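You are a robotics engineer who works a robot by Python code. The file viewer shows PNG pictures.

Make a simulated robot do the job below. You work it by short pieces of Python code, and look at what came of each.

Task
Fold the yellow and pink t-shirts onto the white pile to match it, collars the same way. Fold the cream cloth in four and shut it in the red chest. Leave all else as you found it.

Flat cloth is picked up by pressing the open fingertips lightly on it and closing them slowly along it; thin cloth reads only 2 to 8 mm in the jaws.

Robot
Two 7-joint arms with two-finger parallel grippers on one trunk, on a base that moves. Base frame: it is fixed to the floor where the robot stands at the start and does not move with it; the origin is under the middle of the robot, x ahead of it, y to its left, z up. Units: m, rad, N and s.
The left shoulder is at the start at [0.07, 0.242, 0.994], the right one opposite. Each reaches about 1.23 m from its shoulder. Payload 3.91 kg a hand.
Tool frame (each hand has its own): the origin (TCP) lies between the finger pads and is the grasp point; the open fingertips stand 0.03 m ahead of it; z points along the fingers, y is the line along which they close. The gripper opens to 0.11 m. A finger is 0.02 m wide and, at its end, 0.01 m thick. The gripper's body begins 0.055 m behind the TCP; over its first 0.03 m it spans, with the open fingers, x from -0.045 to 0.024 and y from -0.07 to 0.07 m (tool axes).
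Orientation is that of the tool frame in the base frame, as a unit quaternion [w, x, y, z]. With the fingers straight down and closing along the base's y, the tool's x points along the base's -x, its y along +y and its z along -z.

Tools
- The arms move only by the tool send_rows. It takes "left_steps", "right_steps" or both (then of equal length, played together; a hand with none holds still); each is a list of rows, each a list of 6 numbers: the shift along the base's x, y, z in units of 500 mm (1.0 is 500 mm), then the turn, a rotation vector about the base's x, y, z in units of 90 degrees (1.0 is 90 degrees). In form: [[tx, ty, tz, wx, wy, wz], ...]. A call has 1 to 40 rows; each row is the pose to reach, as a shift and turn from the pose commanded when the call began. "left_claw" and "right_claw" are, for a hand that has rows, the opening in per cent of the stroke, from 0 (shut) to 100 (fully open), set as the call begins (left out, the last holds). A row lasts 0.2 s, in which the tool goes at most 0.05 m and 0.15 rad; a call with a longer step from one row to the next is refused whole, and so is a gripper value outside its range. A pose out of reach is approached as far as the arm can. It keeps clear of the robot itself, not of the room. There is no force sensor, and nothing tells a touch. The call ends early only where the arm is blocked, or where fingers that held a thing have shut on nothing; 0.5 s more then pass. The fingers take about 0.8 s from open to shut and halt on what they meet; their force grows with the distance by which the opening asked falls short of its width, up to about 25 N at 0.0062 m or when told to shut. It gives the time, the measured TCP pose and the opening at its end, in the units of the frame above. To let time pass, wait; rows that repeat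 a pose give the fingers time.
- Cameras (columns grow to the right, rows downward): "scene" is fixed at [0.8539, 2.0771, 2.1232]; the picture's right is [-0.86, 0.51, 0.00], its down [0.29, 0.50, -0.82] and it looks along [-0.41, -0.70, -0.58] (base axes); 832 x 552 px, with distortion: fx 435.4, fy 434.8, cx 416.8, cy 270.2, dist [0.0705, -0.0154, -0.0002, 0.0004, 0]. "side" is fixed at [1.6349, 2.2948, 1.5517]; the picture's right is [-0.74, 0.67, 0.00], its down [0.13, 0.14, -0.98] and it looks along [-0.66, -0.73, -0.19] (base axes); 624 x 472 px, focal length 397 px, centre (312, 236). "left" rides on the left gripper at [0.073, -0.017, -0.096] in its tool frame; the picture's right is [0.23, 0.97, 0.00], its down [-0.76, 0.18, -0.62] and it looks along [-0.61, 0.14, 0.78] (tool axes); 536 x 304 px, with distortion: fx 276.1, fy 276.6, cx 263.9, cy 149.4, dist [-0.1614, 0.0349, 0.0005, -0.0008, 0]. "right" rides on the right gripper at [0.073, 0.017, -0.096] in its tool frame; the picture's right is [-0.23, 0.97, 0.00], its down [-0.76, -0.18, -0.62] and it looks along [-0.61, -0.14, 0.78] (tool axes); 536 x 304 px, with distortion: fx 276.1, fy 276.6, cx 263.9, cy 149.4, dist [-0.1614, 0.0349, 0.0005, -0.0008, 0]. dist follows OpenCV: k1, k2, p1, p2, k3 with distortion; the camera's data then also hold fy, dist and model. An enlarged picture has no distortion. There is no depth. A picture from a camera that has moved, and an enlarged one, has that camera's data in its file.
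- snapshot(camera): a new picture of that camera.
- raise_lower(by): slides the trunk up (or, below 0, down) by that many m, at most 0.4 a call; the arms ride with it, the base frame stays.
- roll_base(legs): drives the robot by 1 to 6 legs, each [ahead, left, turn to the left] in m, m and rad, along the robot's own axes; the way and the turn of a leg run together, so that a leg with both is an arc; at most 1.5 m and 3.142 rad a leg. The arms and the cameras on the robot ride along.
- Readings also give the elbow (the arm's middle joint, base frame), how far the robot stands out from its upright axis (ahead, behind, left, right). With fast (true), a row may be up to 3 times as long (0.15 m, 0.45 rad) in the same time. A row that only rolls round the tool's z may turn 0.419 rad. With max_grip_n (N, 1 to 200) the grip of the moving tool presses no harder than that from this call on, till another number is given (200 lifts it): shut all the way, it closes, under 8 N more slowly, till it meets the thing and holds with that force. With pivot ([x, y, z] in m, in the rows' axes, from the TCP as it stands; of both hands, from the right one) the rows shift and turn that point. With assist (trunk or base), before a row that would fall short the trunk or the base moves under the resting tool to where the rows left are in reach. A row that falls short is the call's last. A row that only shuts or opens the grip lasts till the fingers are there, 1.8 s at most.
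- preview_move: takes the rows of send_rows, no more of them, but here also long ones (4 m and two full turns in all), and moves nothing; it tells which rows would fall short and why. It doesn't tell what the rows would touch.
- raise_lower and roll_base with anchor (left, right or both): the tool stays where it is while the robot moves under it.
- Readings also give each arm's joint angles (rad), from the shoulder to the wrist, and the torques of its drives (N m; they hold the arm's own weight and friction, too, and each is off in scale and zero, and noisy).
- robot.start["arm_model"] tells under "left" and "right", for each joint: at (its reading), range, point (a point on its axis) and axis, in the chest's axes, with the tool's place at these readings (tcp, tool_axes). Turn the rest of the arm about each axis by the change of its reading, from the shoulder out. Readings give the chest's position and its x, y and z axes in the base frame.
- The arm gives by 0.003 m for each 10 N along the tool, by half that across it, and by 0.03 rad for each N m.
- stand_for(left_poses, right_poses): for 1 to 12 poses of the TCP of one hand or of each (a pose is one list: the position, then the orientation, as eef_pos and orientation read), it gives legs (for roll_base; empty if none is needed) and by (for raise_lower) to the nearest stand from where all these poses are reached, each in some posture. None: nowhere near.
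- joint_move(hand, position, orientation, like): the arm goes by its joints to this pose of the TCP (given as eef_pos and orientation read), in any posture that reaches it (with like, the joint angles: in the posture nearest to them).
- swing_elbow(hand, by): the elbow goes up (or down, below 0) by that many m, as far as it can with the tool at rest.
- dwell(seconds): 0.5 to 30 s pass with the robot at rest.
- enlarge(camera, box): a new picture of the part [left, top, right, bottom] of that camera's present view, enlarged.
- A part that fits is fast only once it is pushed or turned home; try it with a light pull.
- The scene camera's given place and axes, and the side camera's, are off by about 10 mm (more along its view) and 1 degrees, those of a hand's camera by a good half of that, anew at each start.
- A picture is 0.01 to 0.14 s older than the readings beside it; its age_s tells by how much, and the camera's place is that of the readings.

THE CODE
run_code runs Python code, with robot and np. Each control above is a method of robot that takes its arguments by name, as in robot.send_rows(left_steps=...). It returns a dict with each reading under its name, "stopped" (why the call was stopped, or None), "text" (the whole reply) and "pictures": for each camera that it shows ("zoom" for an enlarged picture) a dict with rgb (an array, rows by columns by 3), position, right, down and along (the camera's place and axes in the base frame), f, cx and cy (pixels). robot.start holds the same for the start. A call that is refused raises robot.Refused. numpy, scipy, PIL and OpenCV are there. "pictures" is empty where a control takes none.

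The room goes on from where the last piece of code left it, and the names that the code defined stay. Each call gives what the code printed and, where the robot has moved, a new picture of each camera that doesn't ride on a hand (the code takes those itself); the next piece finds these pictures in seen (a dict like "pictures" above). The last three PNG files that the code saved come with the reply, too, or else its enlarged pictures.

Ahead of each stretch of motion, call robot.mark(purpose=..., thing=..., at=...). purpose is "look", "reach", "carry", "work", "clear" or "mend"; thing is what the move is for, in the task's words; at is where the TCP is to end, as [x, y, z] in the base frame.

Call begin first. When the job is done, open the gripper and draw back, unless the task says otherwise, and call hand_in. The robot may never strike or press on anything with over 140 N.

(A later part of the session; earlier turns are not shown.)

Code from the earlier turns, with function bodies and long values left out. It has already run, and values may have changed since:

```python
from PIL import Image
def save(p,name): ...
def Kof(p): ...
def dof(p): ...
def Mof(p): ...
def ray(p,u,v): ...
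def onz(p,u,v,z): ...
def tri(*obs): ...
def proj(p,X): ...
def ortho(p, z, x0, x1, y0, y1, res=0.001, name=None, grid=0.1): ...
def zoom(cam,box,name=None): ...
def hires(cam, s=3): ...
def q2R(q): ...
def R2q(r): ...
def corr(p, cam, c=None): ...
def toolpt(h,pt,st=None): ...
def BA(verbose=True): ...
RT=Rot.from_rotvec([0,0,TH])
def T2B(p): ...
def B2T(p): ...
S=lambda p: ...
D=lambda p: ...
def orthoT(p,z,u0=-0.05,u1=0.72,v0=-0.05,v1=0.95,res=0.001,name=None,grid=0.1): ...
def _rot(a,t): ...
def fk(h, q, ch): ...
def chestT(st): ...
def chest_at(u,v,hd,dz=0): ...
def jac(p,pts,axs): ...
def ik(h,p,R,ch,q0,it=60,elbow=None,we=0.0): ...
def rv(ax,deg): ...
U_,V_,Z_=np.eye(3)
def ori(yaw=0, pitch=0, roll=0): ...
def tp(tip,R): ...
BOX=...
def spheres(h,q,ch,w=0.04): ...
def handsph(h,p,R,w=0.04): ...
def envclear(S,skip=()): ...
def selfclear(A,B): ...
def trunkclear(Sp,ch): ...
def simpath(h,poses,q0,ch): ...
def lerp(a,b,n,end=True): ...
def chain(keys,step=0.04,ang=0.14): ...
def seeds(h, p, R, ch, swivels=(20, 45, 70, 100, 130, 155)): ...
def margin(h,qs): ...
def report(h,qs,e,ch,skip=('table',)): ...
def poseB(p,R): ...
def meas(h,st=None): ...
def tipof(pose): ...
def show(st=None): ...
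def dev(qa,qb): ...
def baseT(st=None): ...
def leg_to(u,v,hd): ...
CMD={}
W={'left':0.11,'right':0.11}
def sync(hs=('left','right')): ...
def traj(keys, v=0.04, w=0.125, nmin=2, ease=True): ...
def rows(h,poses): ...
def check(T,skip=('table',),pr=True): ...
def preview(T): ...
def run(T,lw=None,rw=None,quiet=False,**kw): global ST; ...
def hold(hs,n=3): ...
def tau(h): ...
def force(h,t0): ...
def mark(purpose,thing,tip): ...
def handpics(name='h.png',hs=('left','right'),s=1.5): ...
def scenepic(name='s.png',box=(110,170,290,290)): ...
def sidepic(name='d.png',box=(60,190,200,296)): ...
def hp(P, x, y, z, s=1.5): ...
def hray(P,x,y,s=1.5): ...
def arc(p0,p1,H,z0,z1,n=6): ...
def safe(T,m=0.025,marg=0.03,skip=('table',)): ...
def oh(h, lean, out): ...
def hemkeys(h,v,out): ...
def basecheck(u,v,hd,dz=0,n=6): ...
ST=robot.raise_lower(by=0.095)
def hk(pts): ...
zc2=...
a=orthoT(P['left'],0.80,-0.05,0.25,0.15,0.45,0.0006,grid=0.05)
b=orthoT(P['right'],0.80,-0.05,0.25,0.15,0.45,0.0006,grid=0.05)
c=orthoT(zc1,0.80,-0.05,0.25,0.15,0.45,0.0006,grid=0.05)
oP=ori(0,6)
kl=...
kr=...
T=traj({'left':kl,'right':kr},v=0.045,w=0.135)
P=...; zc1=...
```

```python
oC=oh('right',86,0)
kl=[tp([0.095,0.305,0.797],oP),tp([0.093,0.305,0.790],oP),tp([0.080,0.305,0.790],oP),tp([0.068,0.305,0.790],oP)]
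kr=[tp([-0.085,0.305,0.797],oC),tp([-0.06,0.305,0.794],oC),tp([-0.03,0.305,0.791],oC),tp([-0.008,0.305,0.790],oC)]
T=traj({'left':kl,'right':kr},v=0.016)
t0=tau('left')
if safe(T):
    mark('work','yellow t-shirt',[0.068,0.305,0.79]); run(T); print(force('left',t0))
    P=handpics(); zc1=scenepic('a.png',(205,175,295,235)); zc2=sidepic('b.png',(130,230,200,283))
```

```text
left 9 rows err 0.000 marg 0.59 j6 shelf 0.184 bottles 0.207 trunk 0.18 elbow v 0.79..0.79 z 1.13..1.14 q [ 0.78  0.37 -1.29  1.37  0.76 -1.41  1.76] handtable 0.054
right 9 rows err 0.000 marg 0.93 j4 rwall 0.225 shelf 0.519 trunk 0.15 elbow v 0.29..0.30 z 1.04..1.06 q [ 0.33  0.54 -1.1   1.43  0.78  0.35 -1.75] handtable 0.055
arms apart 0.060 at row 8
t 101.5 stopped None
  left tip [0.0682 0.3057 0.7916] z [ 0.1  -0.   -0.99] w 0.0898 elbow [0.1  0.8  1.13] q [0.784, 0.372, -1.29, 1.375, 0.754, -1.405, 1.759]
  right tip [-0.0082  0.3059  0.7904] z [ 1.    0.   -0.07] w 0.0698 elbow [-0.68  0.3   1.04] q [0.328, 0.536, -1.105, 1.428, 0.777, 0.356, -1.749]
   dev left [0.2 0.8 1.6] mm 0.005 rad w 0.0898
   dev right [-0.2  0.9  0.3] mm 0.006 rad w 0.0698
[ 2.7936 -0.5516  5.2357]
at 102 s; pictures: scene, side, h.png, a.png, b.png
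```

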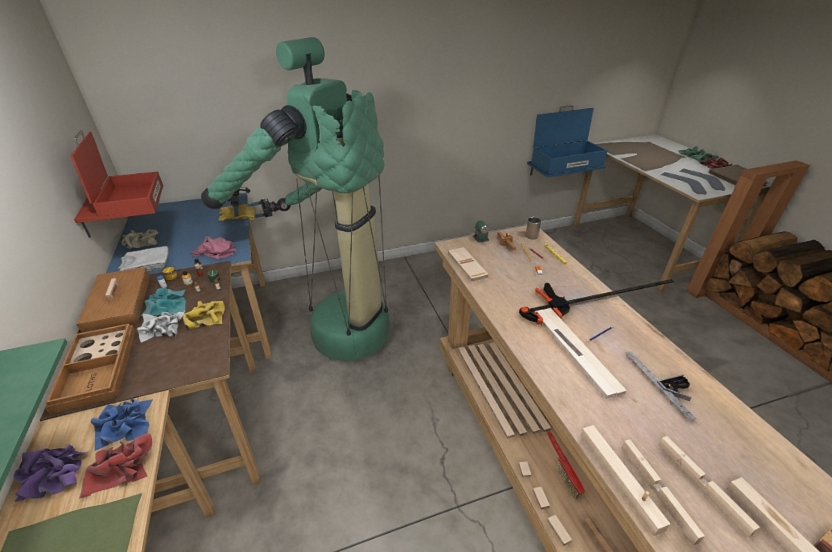

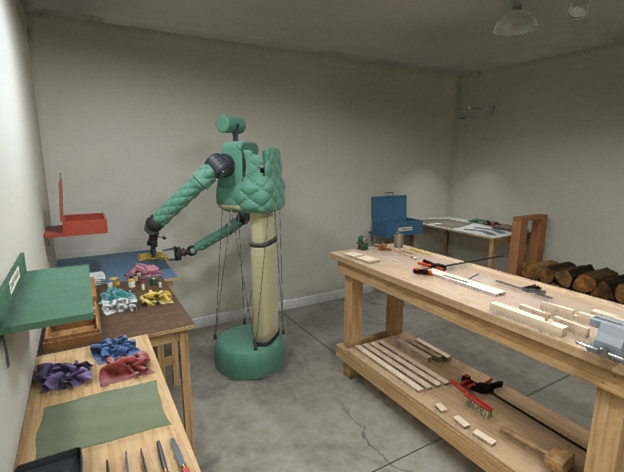

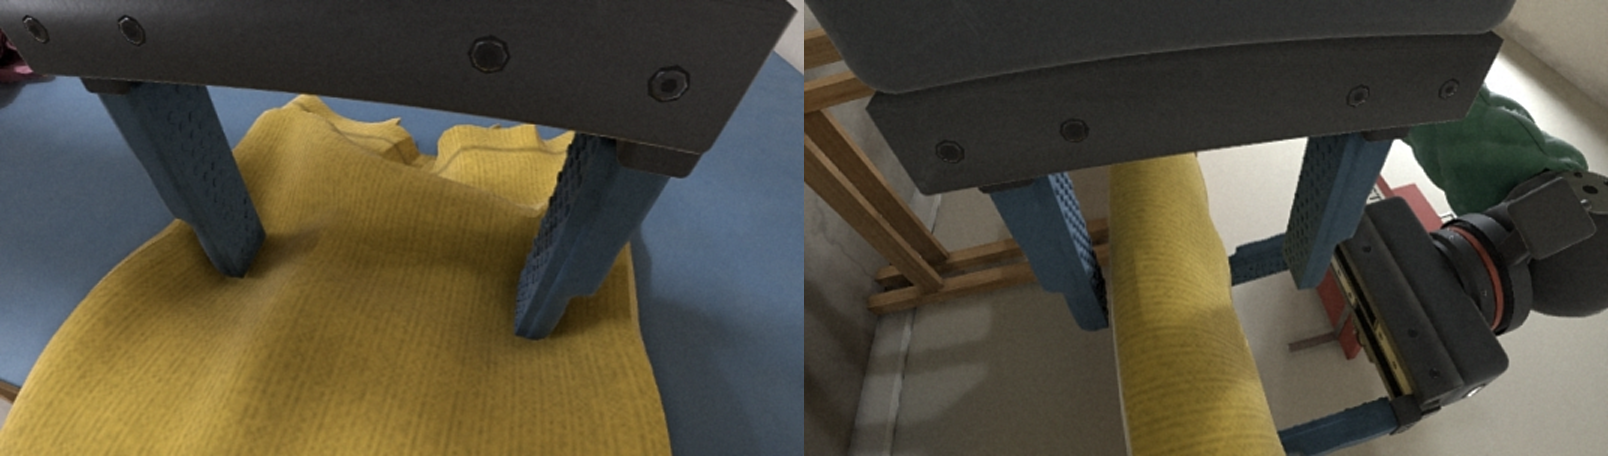

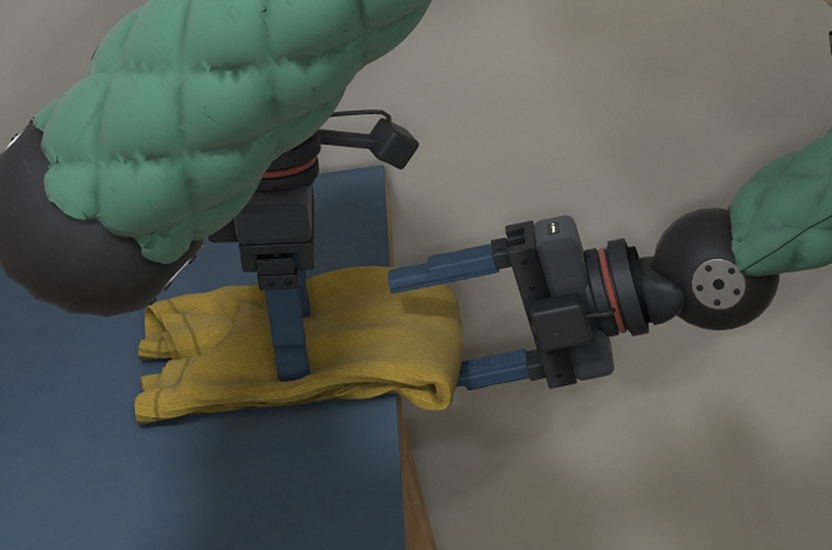

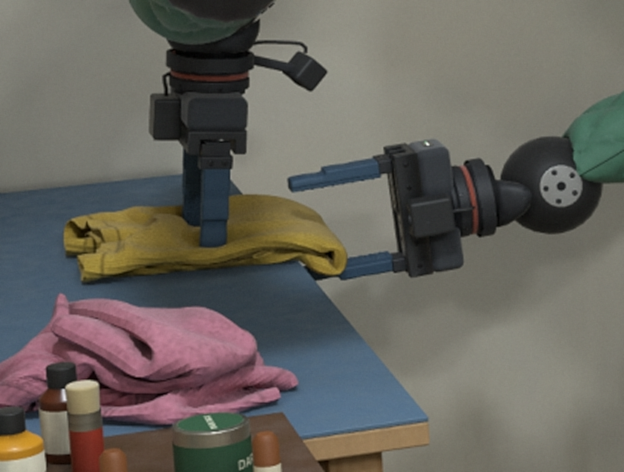

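```python
T={'right':[tp([-0.007,0.305,0.788],oC)]*6}
mark('reach','yellow t-shirt',[-0.007,0.305,0.76])
run(T,rw=0,max_grip_n=24)
P=handpics(); zc1=scenepic('a.png',(205,175,295,235))
```

```text
t 103.0 stopped None
  left tip [0.0681 0.3055 0.7915] z [ 0.1   0.   -0.99] w 0.0898 elbow [0.1  0.8  1.13] q [0.784, 0.37, -1.29, 1.374, 0.754, -1.405, 1.759]
  right tip [-0.0075  0.3059  0.7881] z [ 1.   -0.   -0.07] w 0.0076 elbow [-0.68  0.3   1.04] q [0.328, 0.534, -1.105, 1.422, 0.773, 0.356, -1.749]
   dev right [-0.5  0.9  0.1] mm 0.003 rad w 0.0076
at 104 s; pictures: scene, side, h.png, a.png
```

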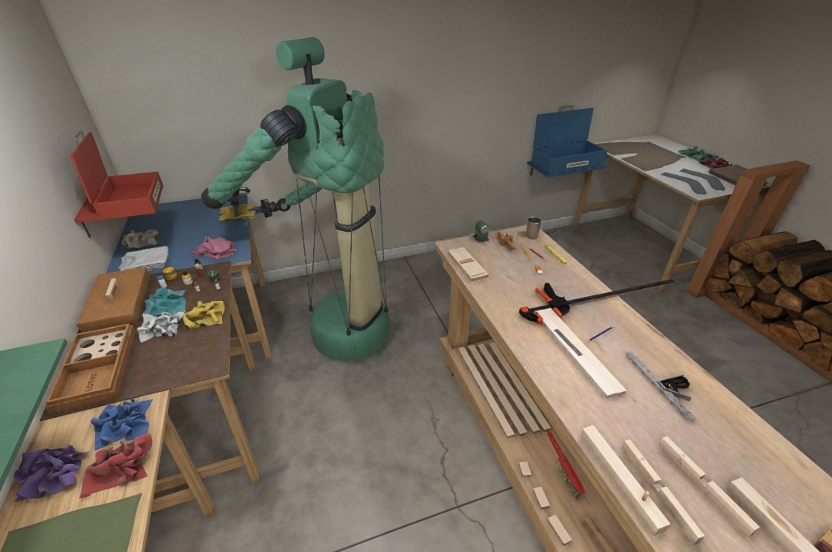

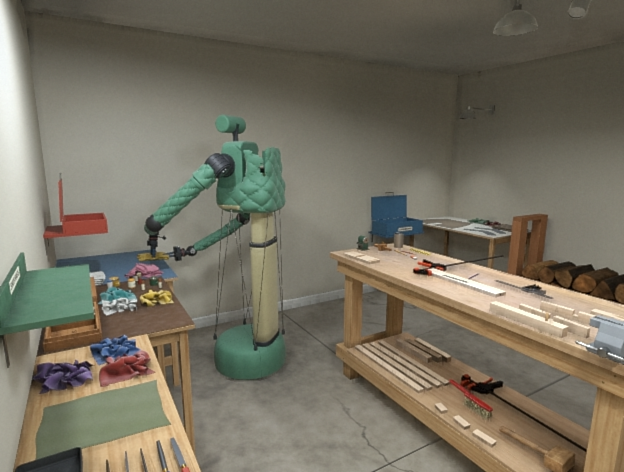

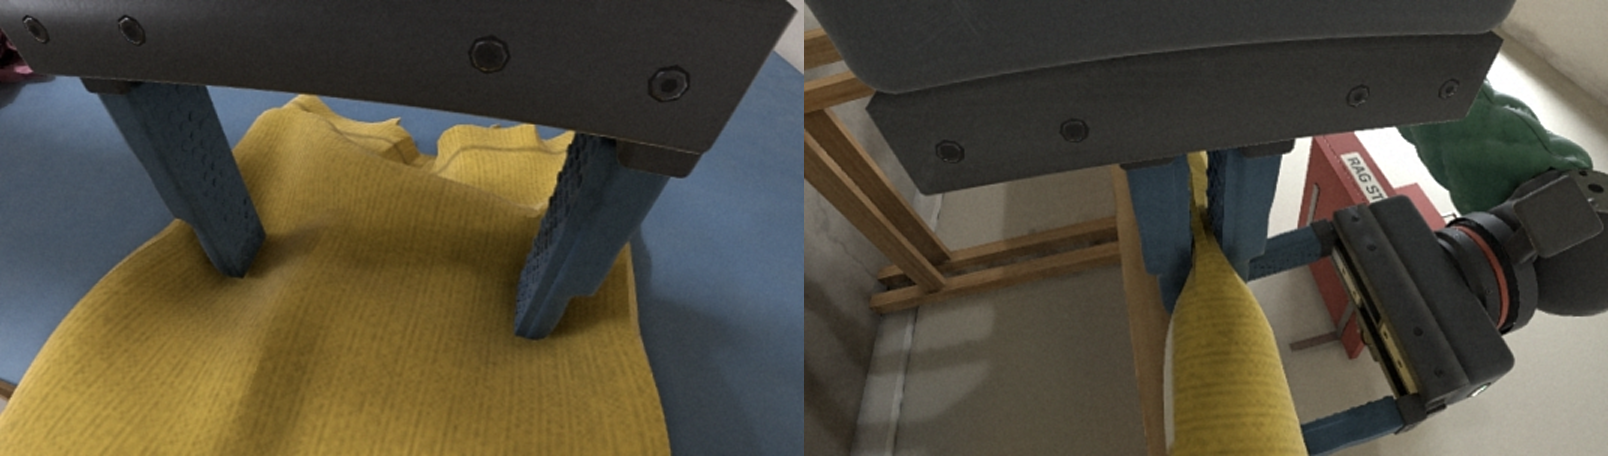

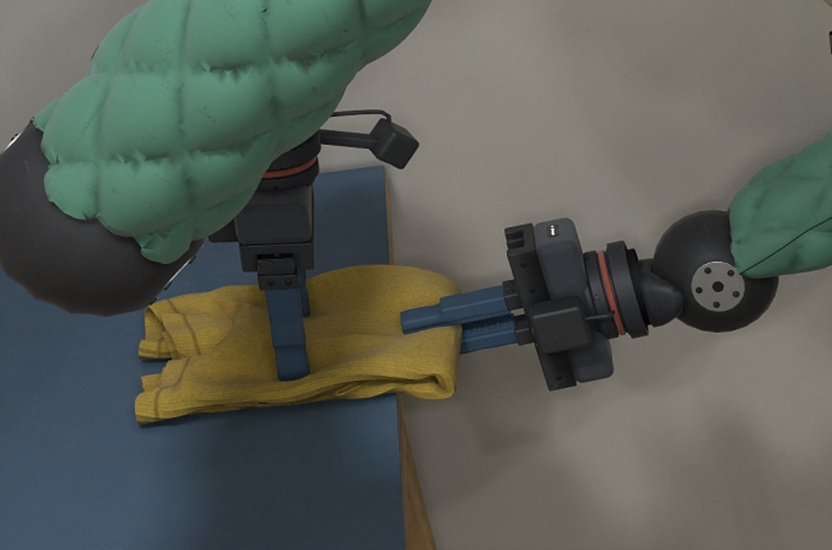

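```python
def oy(yaw,lean): return rv(V_,-lean)@ori(yaw,0,0)
kl=[tp([0.075,0.32,0.84],oP),tp([0.10,0.48,0.92],ori(-5,12)),tp([0.10,0.62,0.97],ori(-20,18)),tp([0.09,0.70,0.99],ori(-40,22)),tp([0.08,0.74,1.0],ori(-60,25)),tp([0.08,0.75,1.0],ori(-70,25))]
kr=[tp([-0.007,0.305,0.788],oC),tp([-0.008,0.305,0.792],oC),tp([-0.01,0.305,0.83],oy(90,72)),tp([0.02,0.31,0.905],oy(90,48)),tp([0.075,0.32,0.975],oy(90,24)),tp([0.10,0.335,1.02],oy(88,12))]
T=traj({'left':kl,'right':kr},v=0.04,w=0.12); W.update(right=0.008)
if safe(T):
    mark('carry','yellow t-shirt',[0.10,0.335,1.02]); run(T)
    P=handpics(); zc1=scenepic('a.png',(180,150,300,230)); zc2=sidepic('b.png',(110,190,210,266))
```

```text
left 21 rows err 0.000 marg 0.09 j4 shelf 0.150 bottles 0.210 trunk 0.19 elbow v 0.80..1.28 z 1.13..1.42 q [ 0.7   1.48 -1.45  2.41  0.58 -0.83  0.81] handtable 0.072
right 21 rows err 0.000 marg 0.21 j6 rwall 0.225 shelf 0.254 trunk 0.09 elbow v 0.30..0.40 z 0.99..1.06 q [ 0.6   0.11 -0.72  1.65  0.5  -1.8  -1.5 ] handtable 0.052
arms apart 0.091 at row 0
t 112.7 stopped None
  left tip [0.0799 0.7513 1.0002] z [ 0.14 -0.4  -0.91] w 0.0898 elbow [0.14 1.28 1.42] q [0.672, 1.475, -1.426, 2.414, 0.562, -0.833, 0.827]
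  right tip [0.1002 0.3363 1.0191] z [ 0.21 -0.   -0.98] w 0.0074 elbow [-0.42  0.33  1.07] q [0.618, 0.145, -0.756, 1.655, 0.534, -1.773, -1.47]
   dev left [-0.1  1.3  0.2] mm 0.001 rad w 0.0898
   dev right [ 0.2  1.5 -0.9] mm 0.005 rad w 0.0074
at 114 s; pictures: scene, side, h.png, a.png, b.png
```

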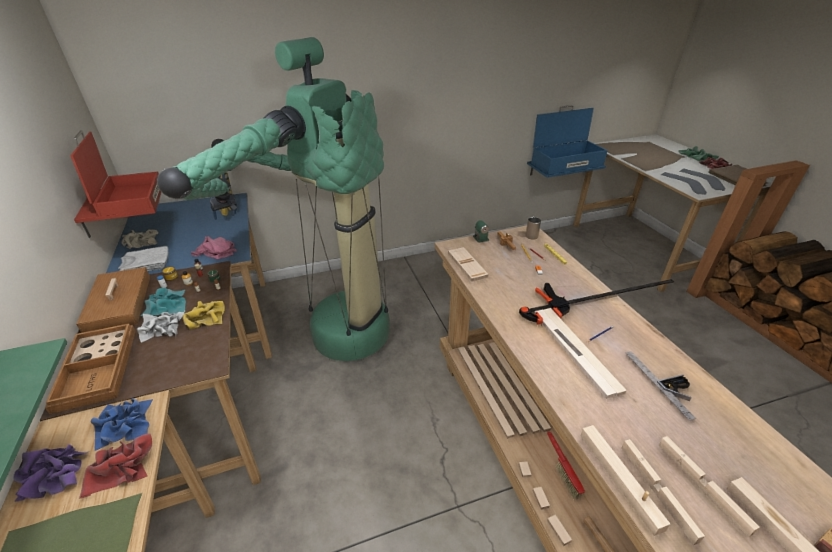

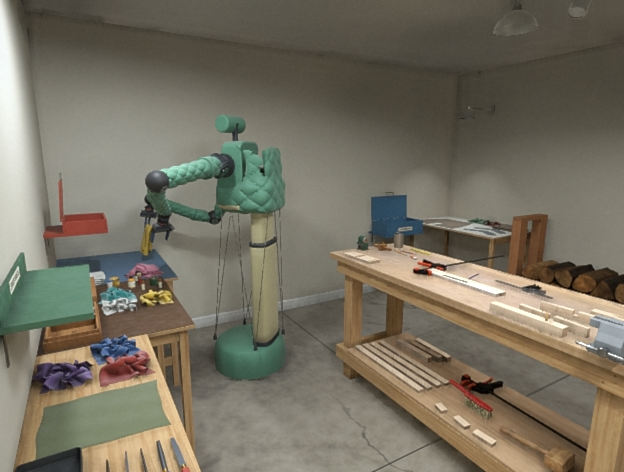

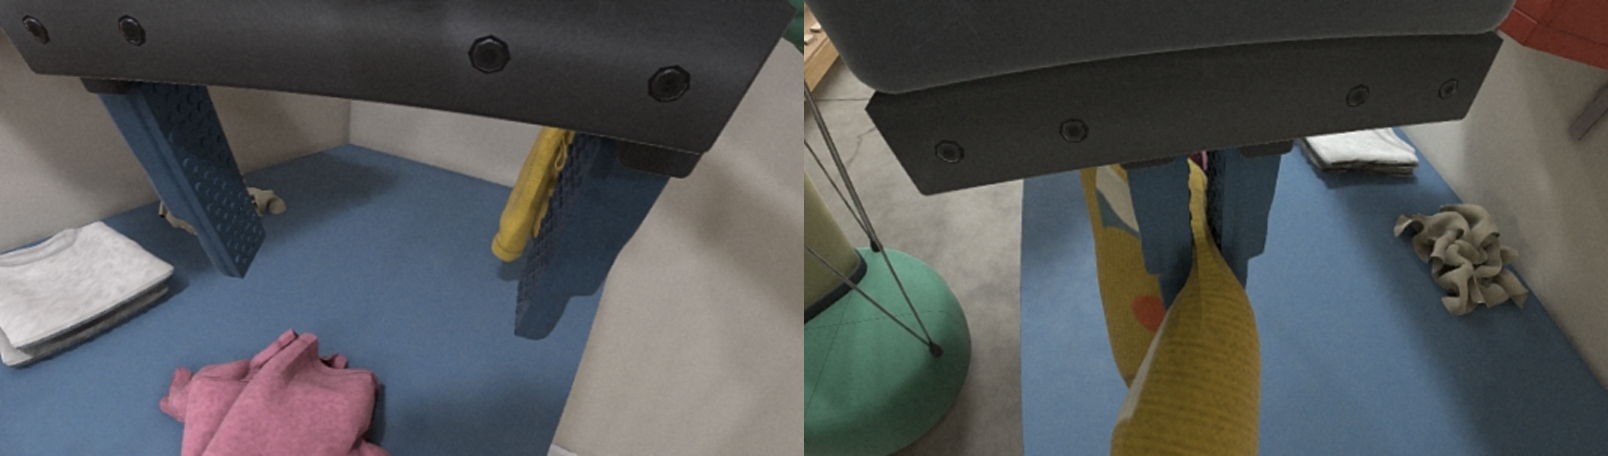

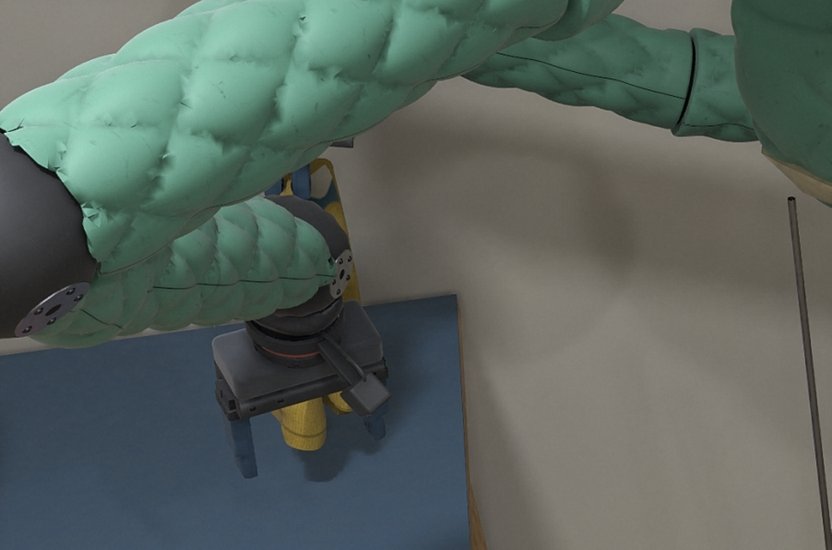

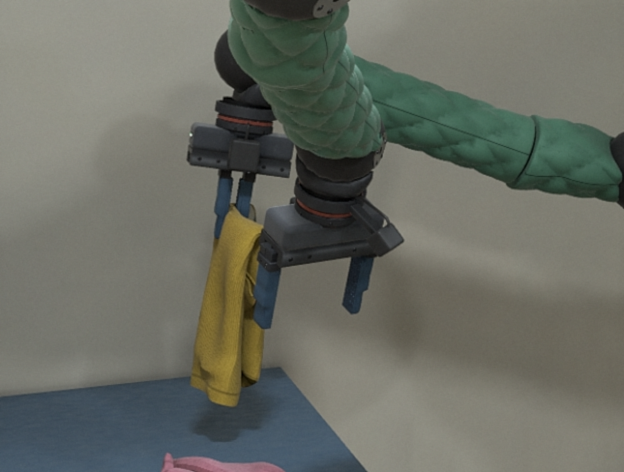

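```python
NS=(-0.46,0.78,-15)
def before(pose,ns):
    u0,v0,h0=baseT(); Rr=rv(Z_,h0-ns[2]); p=Rr@(pose[0]-np.array([ns[0],ns[1],0]))+[u0,v0,0]; return p,Rr@pose[1]
kr=[tp([0.08,0.36,1.04],oy(30,12)),tp([0.05,0.40,1.05],rv(Z_,-15)@oy(-40,15)),before(tp([0.19,0.70,1.06],oy(-90,25)),NS)]
T=traj({'right':kr},v=0.04,w=0.14)
if safe(T):
    run(T); c=basecheck(*NS)
    K=[tp([0.25,0.72,1.04],oy(-90,55)),tp([0.33,0.745,1.01],oy(-90,85)),tp([0.59,0.745,0.985],oy(-90,88)),tp([0.52,0.745,0.90],oy(-90,70)),tp([0.455,0.745,0.84],oy(-90,55))]
    q=np.array(ST['right_joint angles']); p,R_,_,_=fk('right',q,c)
    qs,e=simpath('right',chain([(p,R_)]+K),q,c); print(report('right',qs,e,c)); print(qs[::4])
```

```text
right 28 rows err 0.000 marg 0.02 j2 shelf 0.254 rwall 0.260 trunk -0.12 elbow v 0.33..0.70 z 1.00..1.06 q [ 0.07 -0.38 -0.38  2.03 -0.36 -1.77  1.51] handtable 0.282
arms apart 0.222 at row 25
NOT SAFE every row is in reach
at 115 s; pictures: scene, side
```

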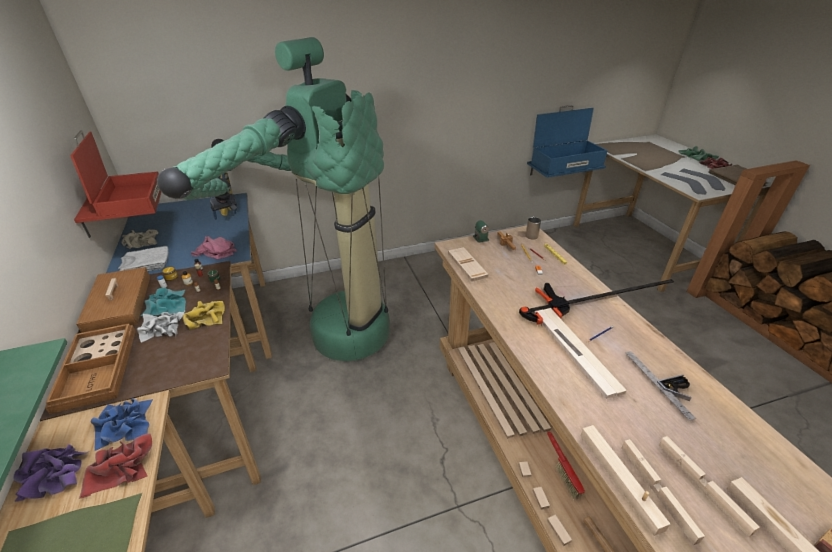

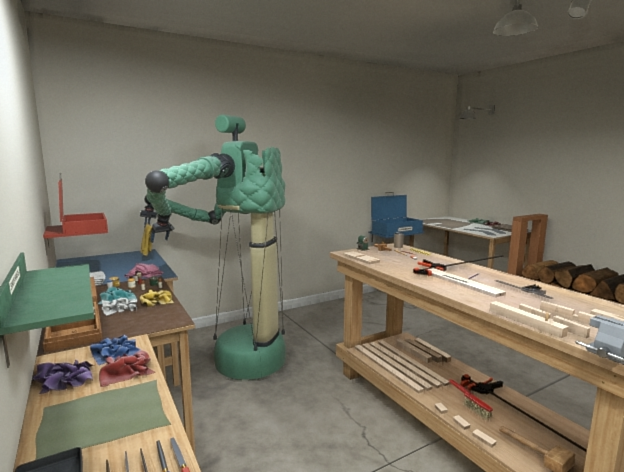

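```python
def rollrows(h,deg,step=0.24):
    n=int(np.ceil(abs(np.radians(deg))/step))+3; wt=np.ones(n); wt[[0,-1]]=0.3; wt[[1,-2]]=0.6; wt[[2,-3]]=0.85
    p,R=CMD[h]; return {h:[(p,R@rv(Z_,deg*s)) for s in np.cumsum(wt)/wt.sum()]}
T=rollrows('right',196); print(np.round(T['right'][-1][1],2),np.round(oy(-108,12),2)); print(preview(T))
mark('carry','yellow t-shirt',[0.455,0.745,0.84])
run(T)
```

```text
[[ 0.3   0.93  0.21]
 [ 0.95 -0.31 -0.  ]
 [ 0.06  0.2  -0.98]] [[ 0.3   0.93  0.21]
 [ 0.95 -0.31  0.  ]
 [ 0.06  0.2  -0.98]]
right hand would fall short: row 16, 17, 18 (row 16: joint 7 at its end (1 is at the shoulder); short by 0.0 m and 0.942 rad; another posture of the arm reaches the last pose; with assist the robot looks for a place from which the rows are in reach)
t 118.7 stopped None
  left tip [0.0794 0.7515 1.    ] z [ 0.14 -0.4  -0.91] w 0.0898 elbow [0.14 1.28 1.42] q [0.672, 1.473, -1.426, 2.414, 0.562, -0.838, 0.827]
  right tip [0.1001 0.3359 1.0192] z [ 0.21 -0.   -0.98] w 0.0068 elbow [-0.37  0.5   1.02] q [0.421, -0.168, -0.379, 1.653, 0.089, -1.901, 1.557]
   dev right [ 0.1  0.9 -0.7] mm 0.004 rad w 0.0068
at 119 s; pictures: scene, side
```

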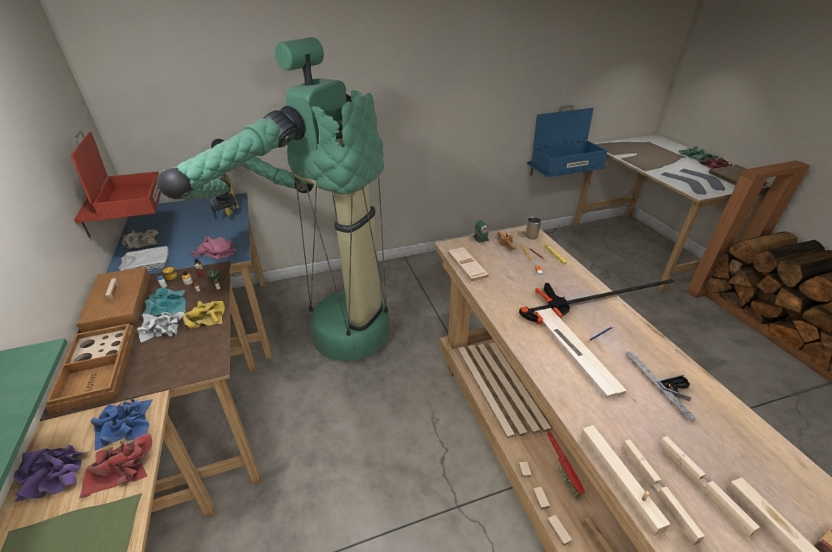

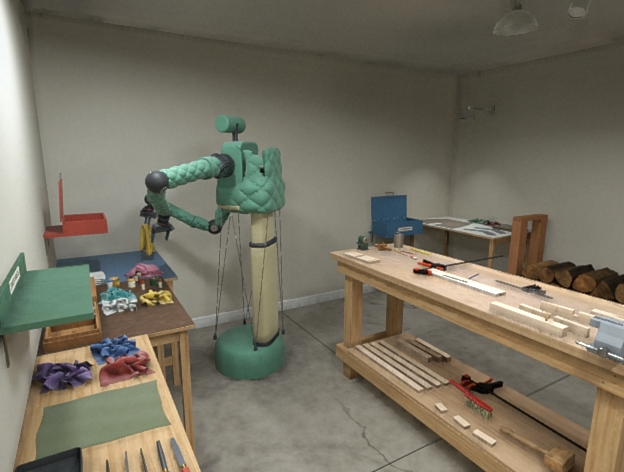

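```python
ST=robot.swing_elbow(hand='right',by=0.09); show()
T=traj({'right':[before(tp([0.19,0.70,1.05],oy(-90,28)),NS)]},v=0.04,w=0.14)
Q=check(T); print(preview(T)); c=chest_at(*NS,0.495)
K=[tp([0.25,0.72,1.04],oy(-90,55)),tp([0.33,0.745,1.01],oy(-90,85)),tp([0.59,0.745,0.985],oy(-90,88)),tp([0.52,0.745,0.90],oy(-90,70)),tp([0.455,0.745,0.84],oy(-90,55))]
q=Q['right'][-1]; p,R_,_,_=fk('right',q,c)
qs,e=simpath('right',chain([(p,R_)]+K),q,c); print(report('right',qs,e,c)); print(qs[::3])
zc2=sidepic('b.png',(110,190,210,266))
```

```text
t 122.3 stopped None
  left tip [0.0793 0.7514 1.0001] z [ 0.14 -0.4  -0.91] w 0.0898 elbow [0.14 1.28 1.42] q [0.67, 1.477, -1.426, 2.414, 0.56, -0.831, 0.827]
  right tip [0.0995 0.336  1.0196] z [ 0.21 -0.   -0.98] w 0.0068 elbow [-0.43  0.27  1.1 ] q [0.719, 0.236, -0.908, 1.655, 0.681, -1.695, 2.072]
right 6 rows err 0.000 marg 0.29 j6 rwall 0.209 shelf 0.256 trunk 0.13 elbow v 0.27..0.30 z 1.06..1.10 q [ 0.57  0.29 -1.    2.04  0.3  -1.72  2.43] handtable 0.283
arms apart 0.217 at row 5
every row is in reach
err 0.131 marg 0.02 j7 shelf 0.024 wbox 0.075 trunk 0.01 elbow v 0.33..0.62 z 1.02..1.09
[[ 0.5687  0.2906 -1.0025  2.0356  0.3044 -1.7163  2.4252]
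 [ 0.5426  0.3082 -1.0821  1.9783 -0.0164 -1.4024  2.4921]
 [ 0.4963  0.2781 -1.1266  1.818  -0.454  -1.06    2.6862]
 [ 0.4947  0.1799 -1.0988  1.5529 -0.8788 -0.8146  2.982 ]
 [ 0.4919 -0.0327 -0.8381  1.2372 -1.0604 -0.5394  2.982 ]
 [ 0.6545 -0.2244 -0.6619  0.7803 -1.5729 -0.3741  2.982 ]
 [ 0.4837 -0.2248 -0.545   0.9815 -0.7137 -0.4206  2.4279]
 [ 0.4326 -0.1517 -0.646   1.0962 -0.3588 -0.6745  2.2061]]
at 123 s; pictures: scene, side, b.png
```

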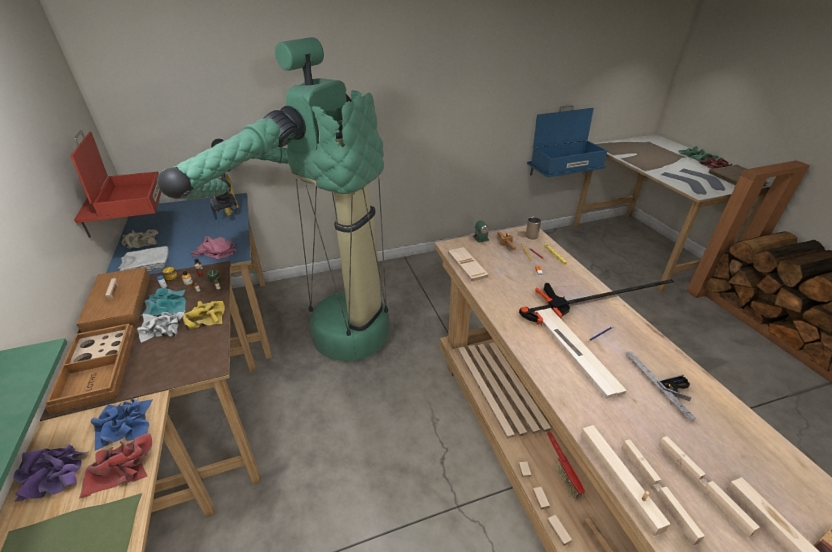

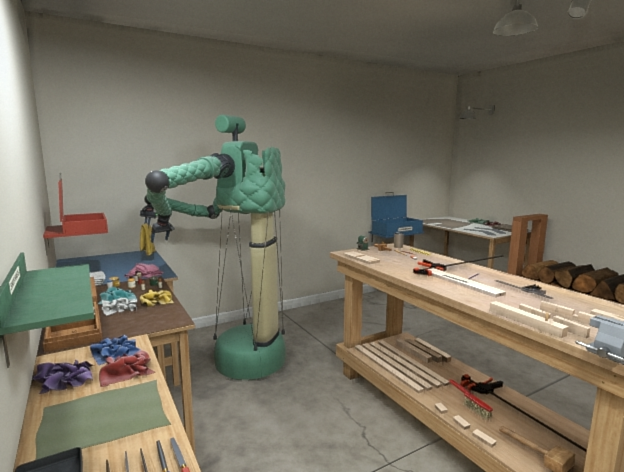

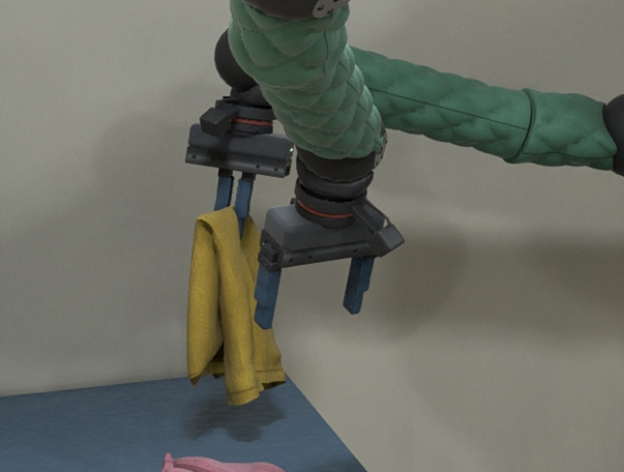

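```python
BOX['pink']=([0.07,0.62,0.78],[0.30,0.85,0.85]); BOX['pile']=([0.41,0.655,0.78],[0.62,0.83,0.82])
K=[tp([0.22,0.735,1.05],oy(-90,55)),tp([0.31,0.745,1.02],oy(-90,80)),tp([0.59,0.745,0.985],oy(-90,84)),tp([0.52,0.745,0.90],oy(-90,70)),tp([0.455,0.745,0.84],oy(-90,55))]
res=[]
for NS in [(-0.48,0.92,-10),(-0.48,1.0,-15),(-0.48,0.98,0),(-0.46,0.85,-10),(-0.5,0.85,5),(-0.42,1.0,-25)]:
  for dz in (0.495,0.35,0.25):
    pre=before(tp([0.12,0.72,1.06+(0.495-dz)*0],oy(-90,35)),NS); c0=chestT(ST); c0=(c0[0]-[0,0,0.495-dz],c0[1])
    q=np.array(ST['right_joint angles']); p,R_,_,_=fk('right',q,chestT(ST))
    qs0,e0=simpath('right',chain([(p,R_),pre]),q,c0)
    c=chest_at(*NS,dz); q=qs0[-1]; p,R_,_,_=fk('right',q,c)
    qs,e=simpath('right',chain([(p,R_)]+K),q,c); print(NS,dz,'pre',np.round(pre[0],2),'%.3f %.2f'%(e0,margin('right',qs0)[0]),report('right',qs,e,c,skip=('pile',)),'j7 %.2f'%qs[:,6].max())
```

```text
(-0.48, 0.92, -10) 0.495 pre [-0.13  0.32  1.08] 0.000 0.25 err 0.000 marg 0.02 j7 shelf 0.012 pink 0.025 trunk 0.09 elbow v 0.35..0.63 z 1.02..1.08 j7 2.98
(-0.48, 0.92, -10) 0.35 pre [-0.13  0.32  1.08] 0.000 0.10 err 0.000 marg 0.14 j4 shelf 0.012 pink 0.025 trunk 0.15 elbow v 0.36..0.54 z 0.92..0.98 j7 2.70
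(-0.48, 0.92, -10) 0.25 pre [-0.13  0.32  1.08] 0.000 0.02 err 0.000 marg 0.03 j6 shelf 0.012 pink 0.025 trunk 0.18 elbow v 0.35..0.50 z 0.88..0.93 j7 2.64
(-0.48, 1.0, -15) 0.495 pre [-0.13  0.29  1.08] 0.000 0.29 err 0.000 marg 0.29 j7 shelf 0.012 pink 0.025 trunk 0.08 elbow v 0.40..0.72 z 1.01..1.09 j7 2.72
(-0.48, 1.0, -15) 0.35 pre [-0.13  0.29  1.08] 0.000 0.10 err 0.000 marg 0.18 j4 shelf 0.012 pink 0.025 trunk 0.14 elbow v 0.40..0.61 z 0.90..0.98 j7 2.47
(-0.48, 1.0, -15) 0.25 pre [-0.13  0.29  1.08] 0.000 0.02 err 0.000 marg 0.13 j6 shelf 0.012 pink 0.025 trunk 0.17 elbow v 0.39..0.57 z 0.85..0.94 j7 2.43
(-0.48, 0.98, 0) 0.495 pre [-0.27  0.22  1.08] 0.000 0.17 err 0.000 marg 0.09 j7 shelf 0.012 pink 0.025 trunk 0.13 elbow v 0.33..0.62 z 1.03..1.15 j7 2.92
(-0.48, 0.98, 0) 0.35 pre [-0.27  0.22  1.08] 0.000 0.05 err 0.000 marg 0.05 j4 shelf 0.012 pink 0.025 trunk 0.17 elbow v 0.34..0.55 z 0.92..1.01 j7 2.58
(-0.48, 0.98, 0) 0.25 pre [-0.27  0.22  1.08] 0.001 0.02 err 0.000 marg 0.02 j4 shelf 0.012 pink 0.025 trunk 0.20 elbow v 0.33..0.51 z 0.88..0.97 j7 2.57
(-0.46, 0.85, -10) 0.495 pre [-0.11  0.39  1.08] 0.000 0.24 err 0.000 marg 0.02 j7 shelf 0.012 pink 0.025 trunk 0.07 elbow v 0.33..0.59 z 1.02..1.07 j7 2.98
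(-0.46, 0.85, -10) 0.35 pre [-0.11  0.39  1.08] 0.000 0.08 err 0.000 marg 0.08 j6 shelf 0.012 pink 0.025 trunk 0.15 elbow v 0.34..0.47 z 0.93..0.99 j7 2.85
(-0.46, 0.85, -10) 0.25 pre [-0.11  0.39  1.08] 0.001 0.02 err 0.000 marg 0.02 j6 shelf 0.012 pink 0.025 trunk 0.20 elbow v 0.29..0.42 z 0.94..0.98 j7 2.90
(-0.5, 0.85, 5) 0.495 pre [-0.21  0.28  1.08] 0.000 0.19 err 0.000 marg 0.02 j7 shelf 0.011 pink 0.025 trunk 0.12 elbow v 0.29..0.56 z 1.04..1.10 j7 2.98
(-0.5, 0.85, 5) 0.35 pre [-0.21  0.28  1.08] 0.000 0.07 err 0.000 marg 0.07 j4 shelf 0.012 pink 0.025 trunk 0.19 elbow v 0.31..0.46 z 0.95..0.99 j7 2.86
(-0.5, 0.85, 5) 0.25 pre [-0.21  0.28  1.08] 0.000 0.02 err 0.000 marg 0.02 j6 shelf 0.012 pink 0.025 trunk 0.23 elbow v 0.29..0.41 z 0.94..0.98 j7 2.86
(-0.42, 1.0, -25) 0.495 pre [-0.1   0.38  1.08] 0.000 0.26 err 0.000 marg 0.24 j2 shelf 0.012 pink 0.025 trunk 0.06 elbow v 0.42..0.71 z 1.00..1.07 j7 2.57
(-0.42, 1.0, -25) 0.35 pre [-0.1   0.38  1.08] 0.000 0.10 err 0.000 marg 0.14 j4 shelf 0.012 pink 0.025 trunk 0.11 elbow v 0.41..0.61 z 0.89..0.96 j7 2.42
(-0.42, 1.0, -25) 0.25 pre [-0.1   0.38  1.08] 0.000 0.02 err 0.000 marg 0.09 j6 shelf 0.012 pink 0.019 trunk 0.15 elbow v 0.39..0.57 z 0.84..0.92 j7 2.41
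at 123 s; pictures: none, as the robot has not moved
```

```python
NS=(-0.46,1.0,-21)
T=traj({'right':[before(tp([0.14,0.70,1.07],oy(-90,35)),NS)]},v=0.04,w=0.14)
if safe(T):
    run(T); c=basecheck(*NS)
    ST=robot.roll_base(legs=[leg_to(*NS)]); sync(); show(); print(baseT())
    T=traj({'right':[tp([0.20,0.73,1.06],oy(-90,58)),tp([0.29,0.745,1.04],oy(-90,84))]},v=0.035,w=0.11)
    if safe(T):
        run(T)
    P=handpics(); zc1=scenepic('a.png',(110,190,260,290)); zc2=sidepic('b.png',(50,195,180,293))
```

```text
right 7 rows err 0.000 marg 0.33 j4 rwall 0.175 shelf 0.266 trunk 0.15 elbow v 0.24..0.27 z 1.09..1.10 q [ 0.47  0.59 -0.82  2.19  0.42 -1.48  2.23] handtable 0.284
arms apart 0.326 at row 1
t 126.3 stopped None
  left tip [0.0797 0.7511 0.9998] z [ 0.14 -0.4  -0.91] w 0.0898 elbow [0.14 1.28 1.42] q [0.672, 1.475, -1.426, 2.409, 0.567, -0.827, 0.822]
  right tip [-0.0712  0.305   1.0699] z [ 0.52 -0.23 -0.82] w 0.0068 elbow [-0.65  0.24  1.08] q [0.471, 0.576, -0.826, 2.183, 0.412, -1.492, 2.225]
   dev right [0.1 1.3 0. ] mm 0.005 rad w 0.0068
  [('left', 'pink', 0.195), ('right', 'rwall', 0.177)]
  [('left', 'bottles', 0.172), ('right', 'rwall', 0.204)]
  [('left', 'bottles', 0.17), ('right', 'rwall', 0.235)]
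  [('left', 'bottles', 0.17), ('right', 'pink', 0.269)]
  [('left', 'bottles', 0.17), ('right', 'pink', 0.255)]
  [('left', 'bottles', 0.172), ('right', 'shelf', 0.239)]
t 128.2 stopped None
  left tip [0.1002 1.1741 1.0009] z [ 0.3  -0.3  -0.91] w 0.0898 elbow [-0.06  1.68  1.42] q [0.674, 1.47, -1.424, 2.41, 0.565, -0.834, 0.824]
  right tip [0.1437 0.7052 1.0684] z [ 0.57  0.01 -0.82] w 0.0068 elbow [-0.36  0.41  1.08] q [0.468, 0.579, -0.822, 2.183, 0.415, -1.487, 2.227]
(np.float64(-0.4608504121340546), np.float64(1.0025991208204745), np.float64(-20.837423039365238))
right 10 rows err 0.000 marg 0.33 j4 shelf 0.123 pink 0.142 trunk 0.09 elbow v 0.42..0.56 z 0.99..1.08 q [ 0.24  0.33 -0.73  1.84 -0.53 -0.53  2.49] handtable 0.208
arms apart 0.316 at row 6
t 131.6 stopped None
  left tip [0.1002 1.1768 1.0006] z [ 0.3  -0.31 -0.91] w 0.0898 elbow [-0.06  1.68  1.42] q [0.674, 1.471, -1.424, 2.41, 0.567, -0.834, 0.824]
  right tip [0.2901 0.7488 1.0412] z [ 0.99 -0.   -0.1 ] w 0.0067 elbow [-0.39  0.56  0.99] q [0.241, 0.325, -0.723, 1.841, -0.534, -0.529, 2.489]
   dev right [0.1 3.9 1.2] mm 0.005 rad w 0.0067
at 133 s; pictures: scene, side, h.png, a.png, b.png
```

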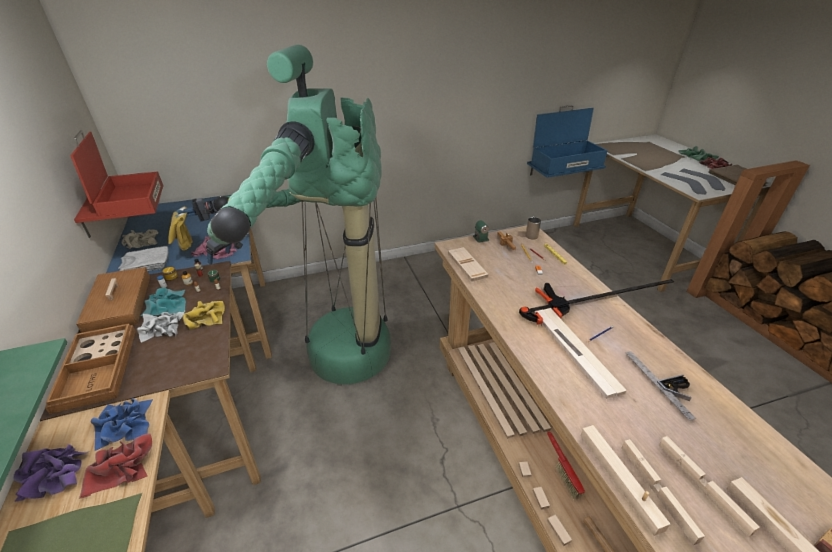

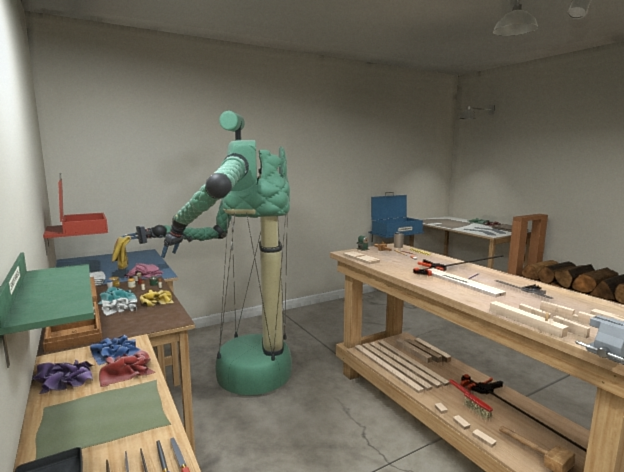

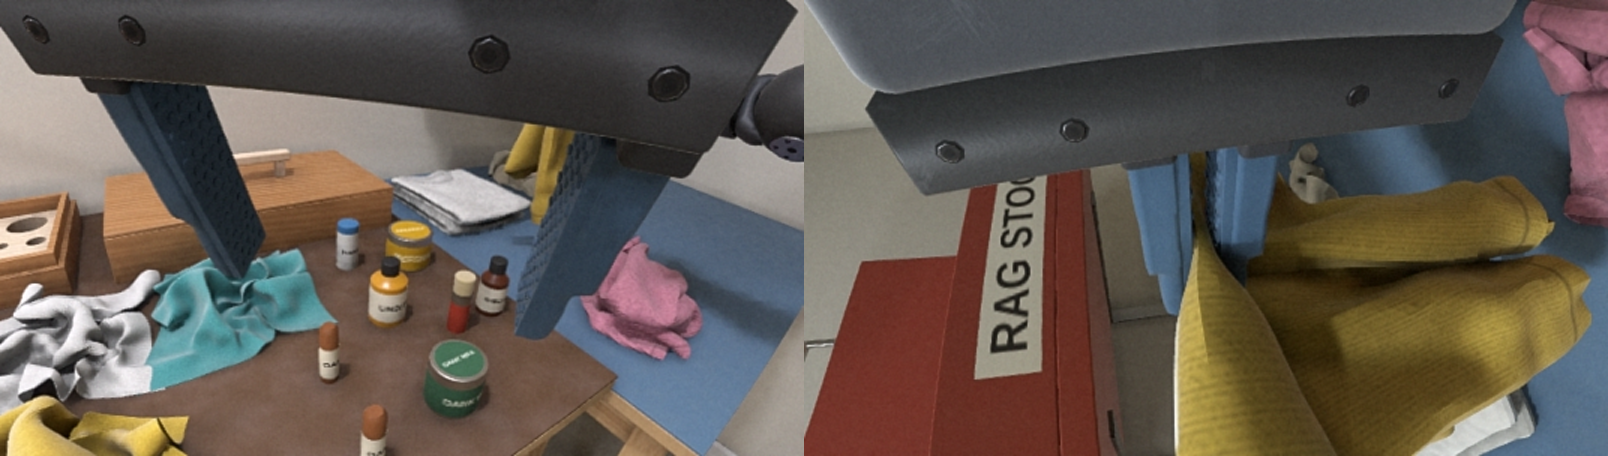

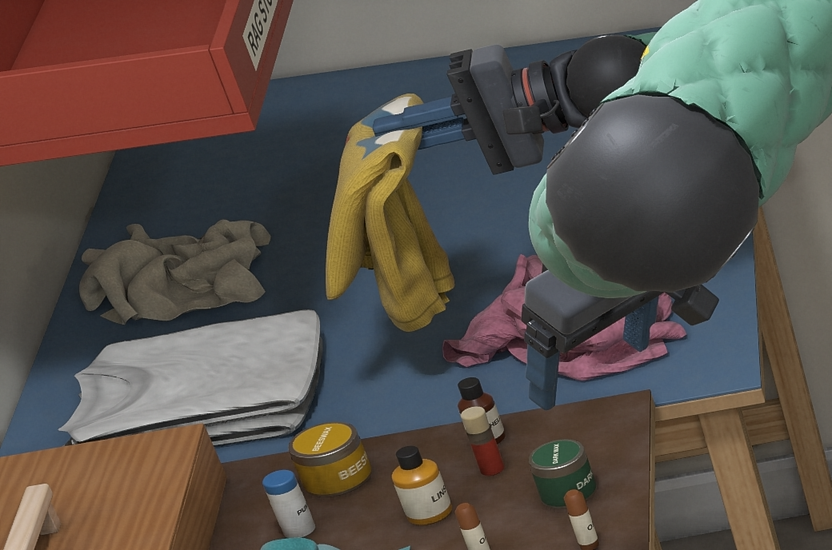

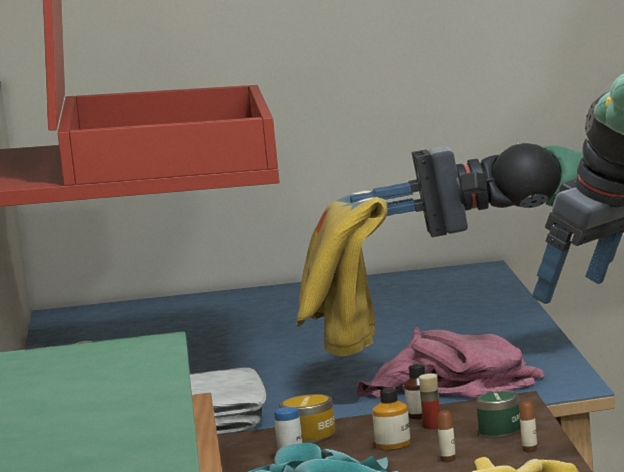

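```python
za=scenepic('a.png',(150,200,230,260)); zb=sidepic('b.png',(95,220,165,275))
RH=hires('right',2); Image.fromarray(np.rot90(RH['rgb'],1)).save('c.png')
for a,b in [((331,298),(298,324)),((410,331),(340,356)),((452,285),(374,335)),((255,129),(278,182))]:
    X,e=tri((zc1,*a),(zc2,*b)); print(B2T(X),np.round(e,4))
print(B2T(tri((zc1,331,298),hray(P,507,172))[0]))
# shelf's lower front edge in the right camera
for x,y in[(1092,190),(1113,400)]:
    o,d=ray(*hray(P,x+0,y)) if False else ray(P['right'],535-((x-804+.5)/1.5-.5),303-((y+.5)/1.5-.5))
    o=B2T(o); d=RT.inv().apply(d); print(o+d*(0.373-o[0])/d[0])
```

```text
[0.367  0.7949 0.9022] [0.0008 0.0008]
[0.318  0.7751 0.8451] [0.0048 0.0048]
[0.2749 0.7283 0.8593] [0.0003 0.0003]
[0.3741 0.8032 1.09  ] [0.0008 0.0008]
[0.3639 0.8051 0.9068]
[0.373  0.6062 1.0834]
[0.373  0.76   1.0816]
at 134 s; pictures: a.png, b.png, c.png
```

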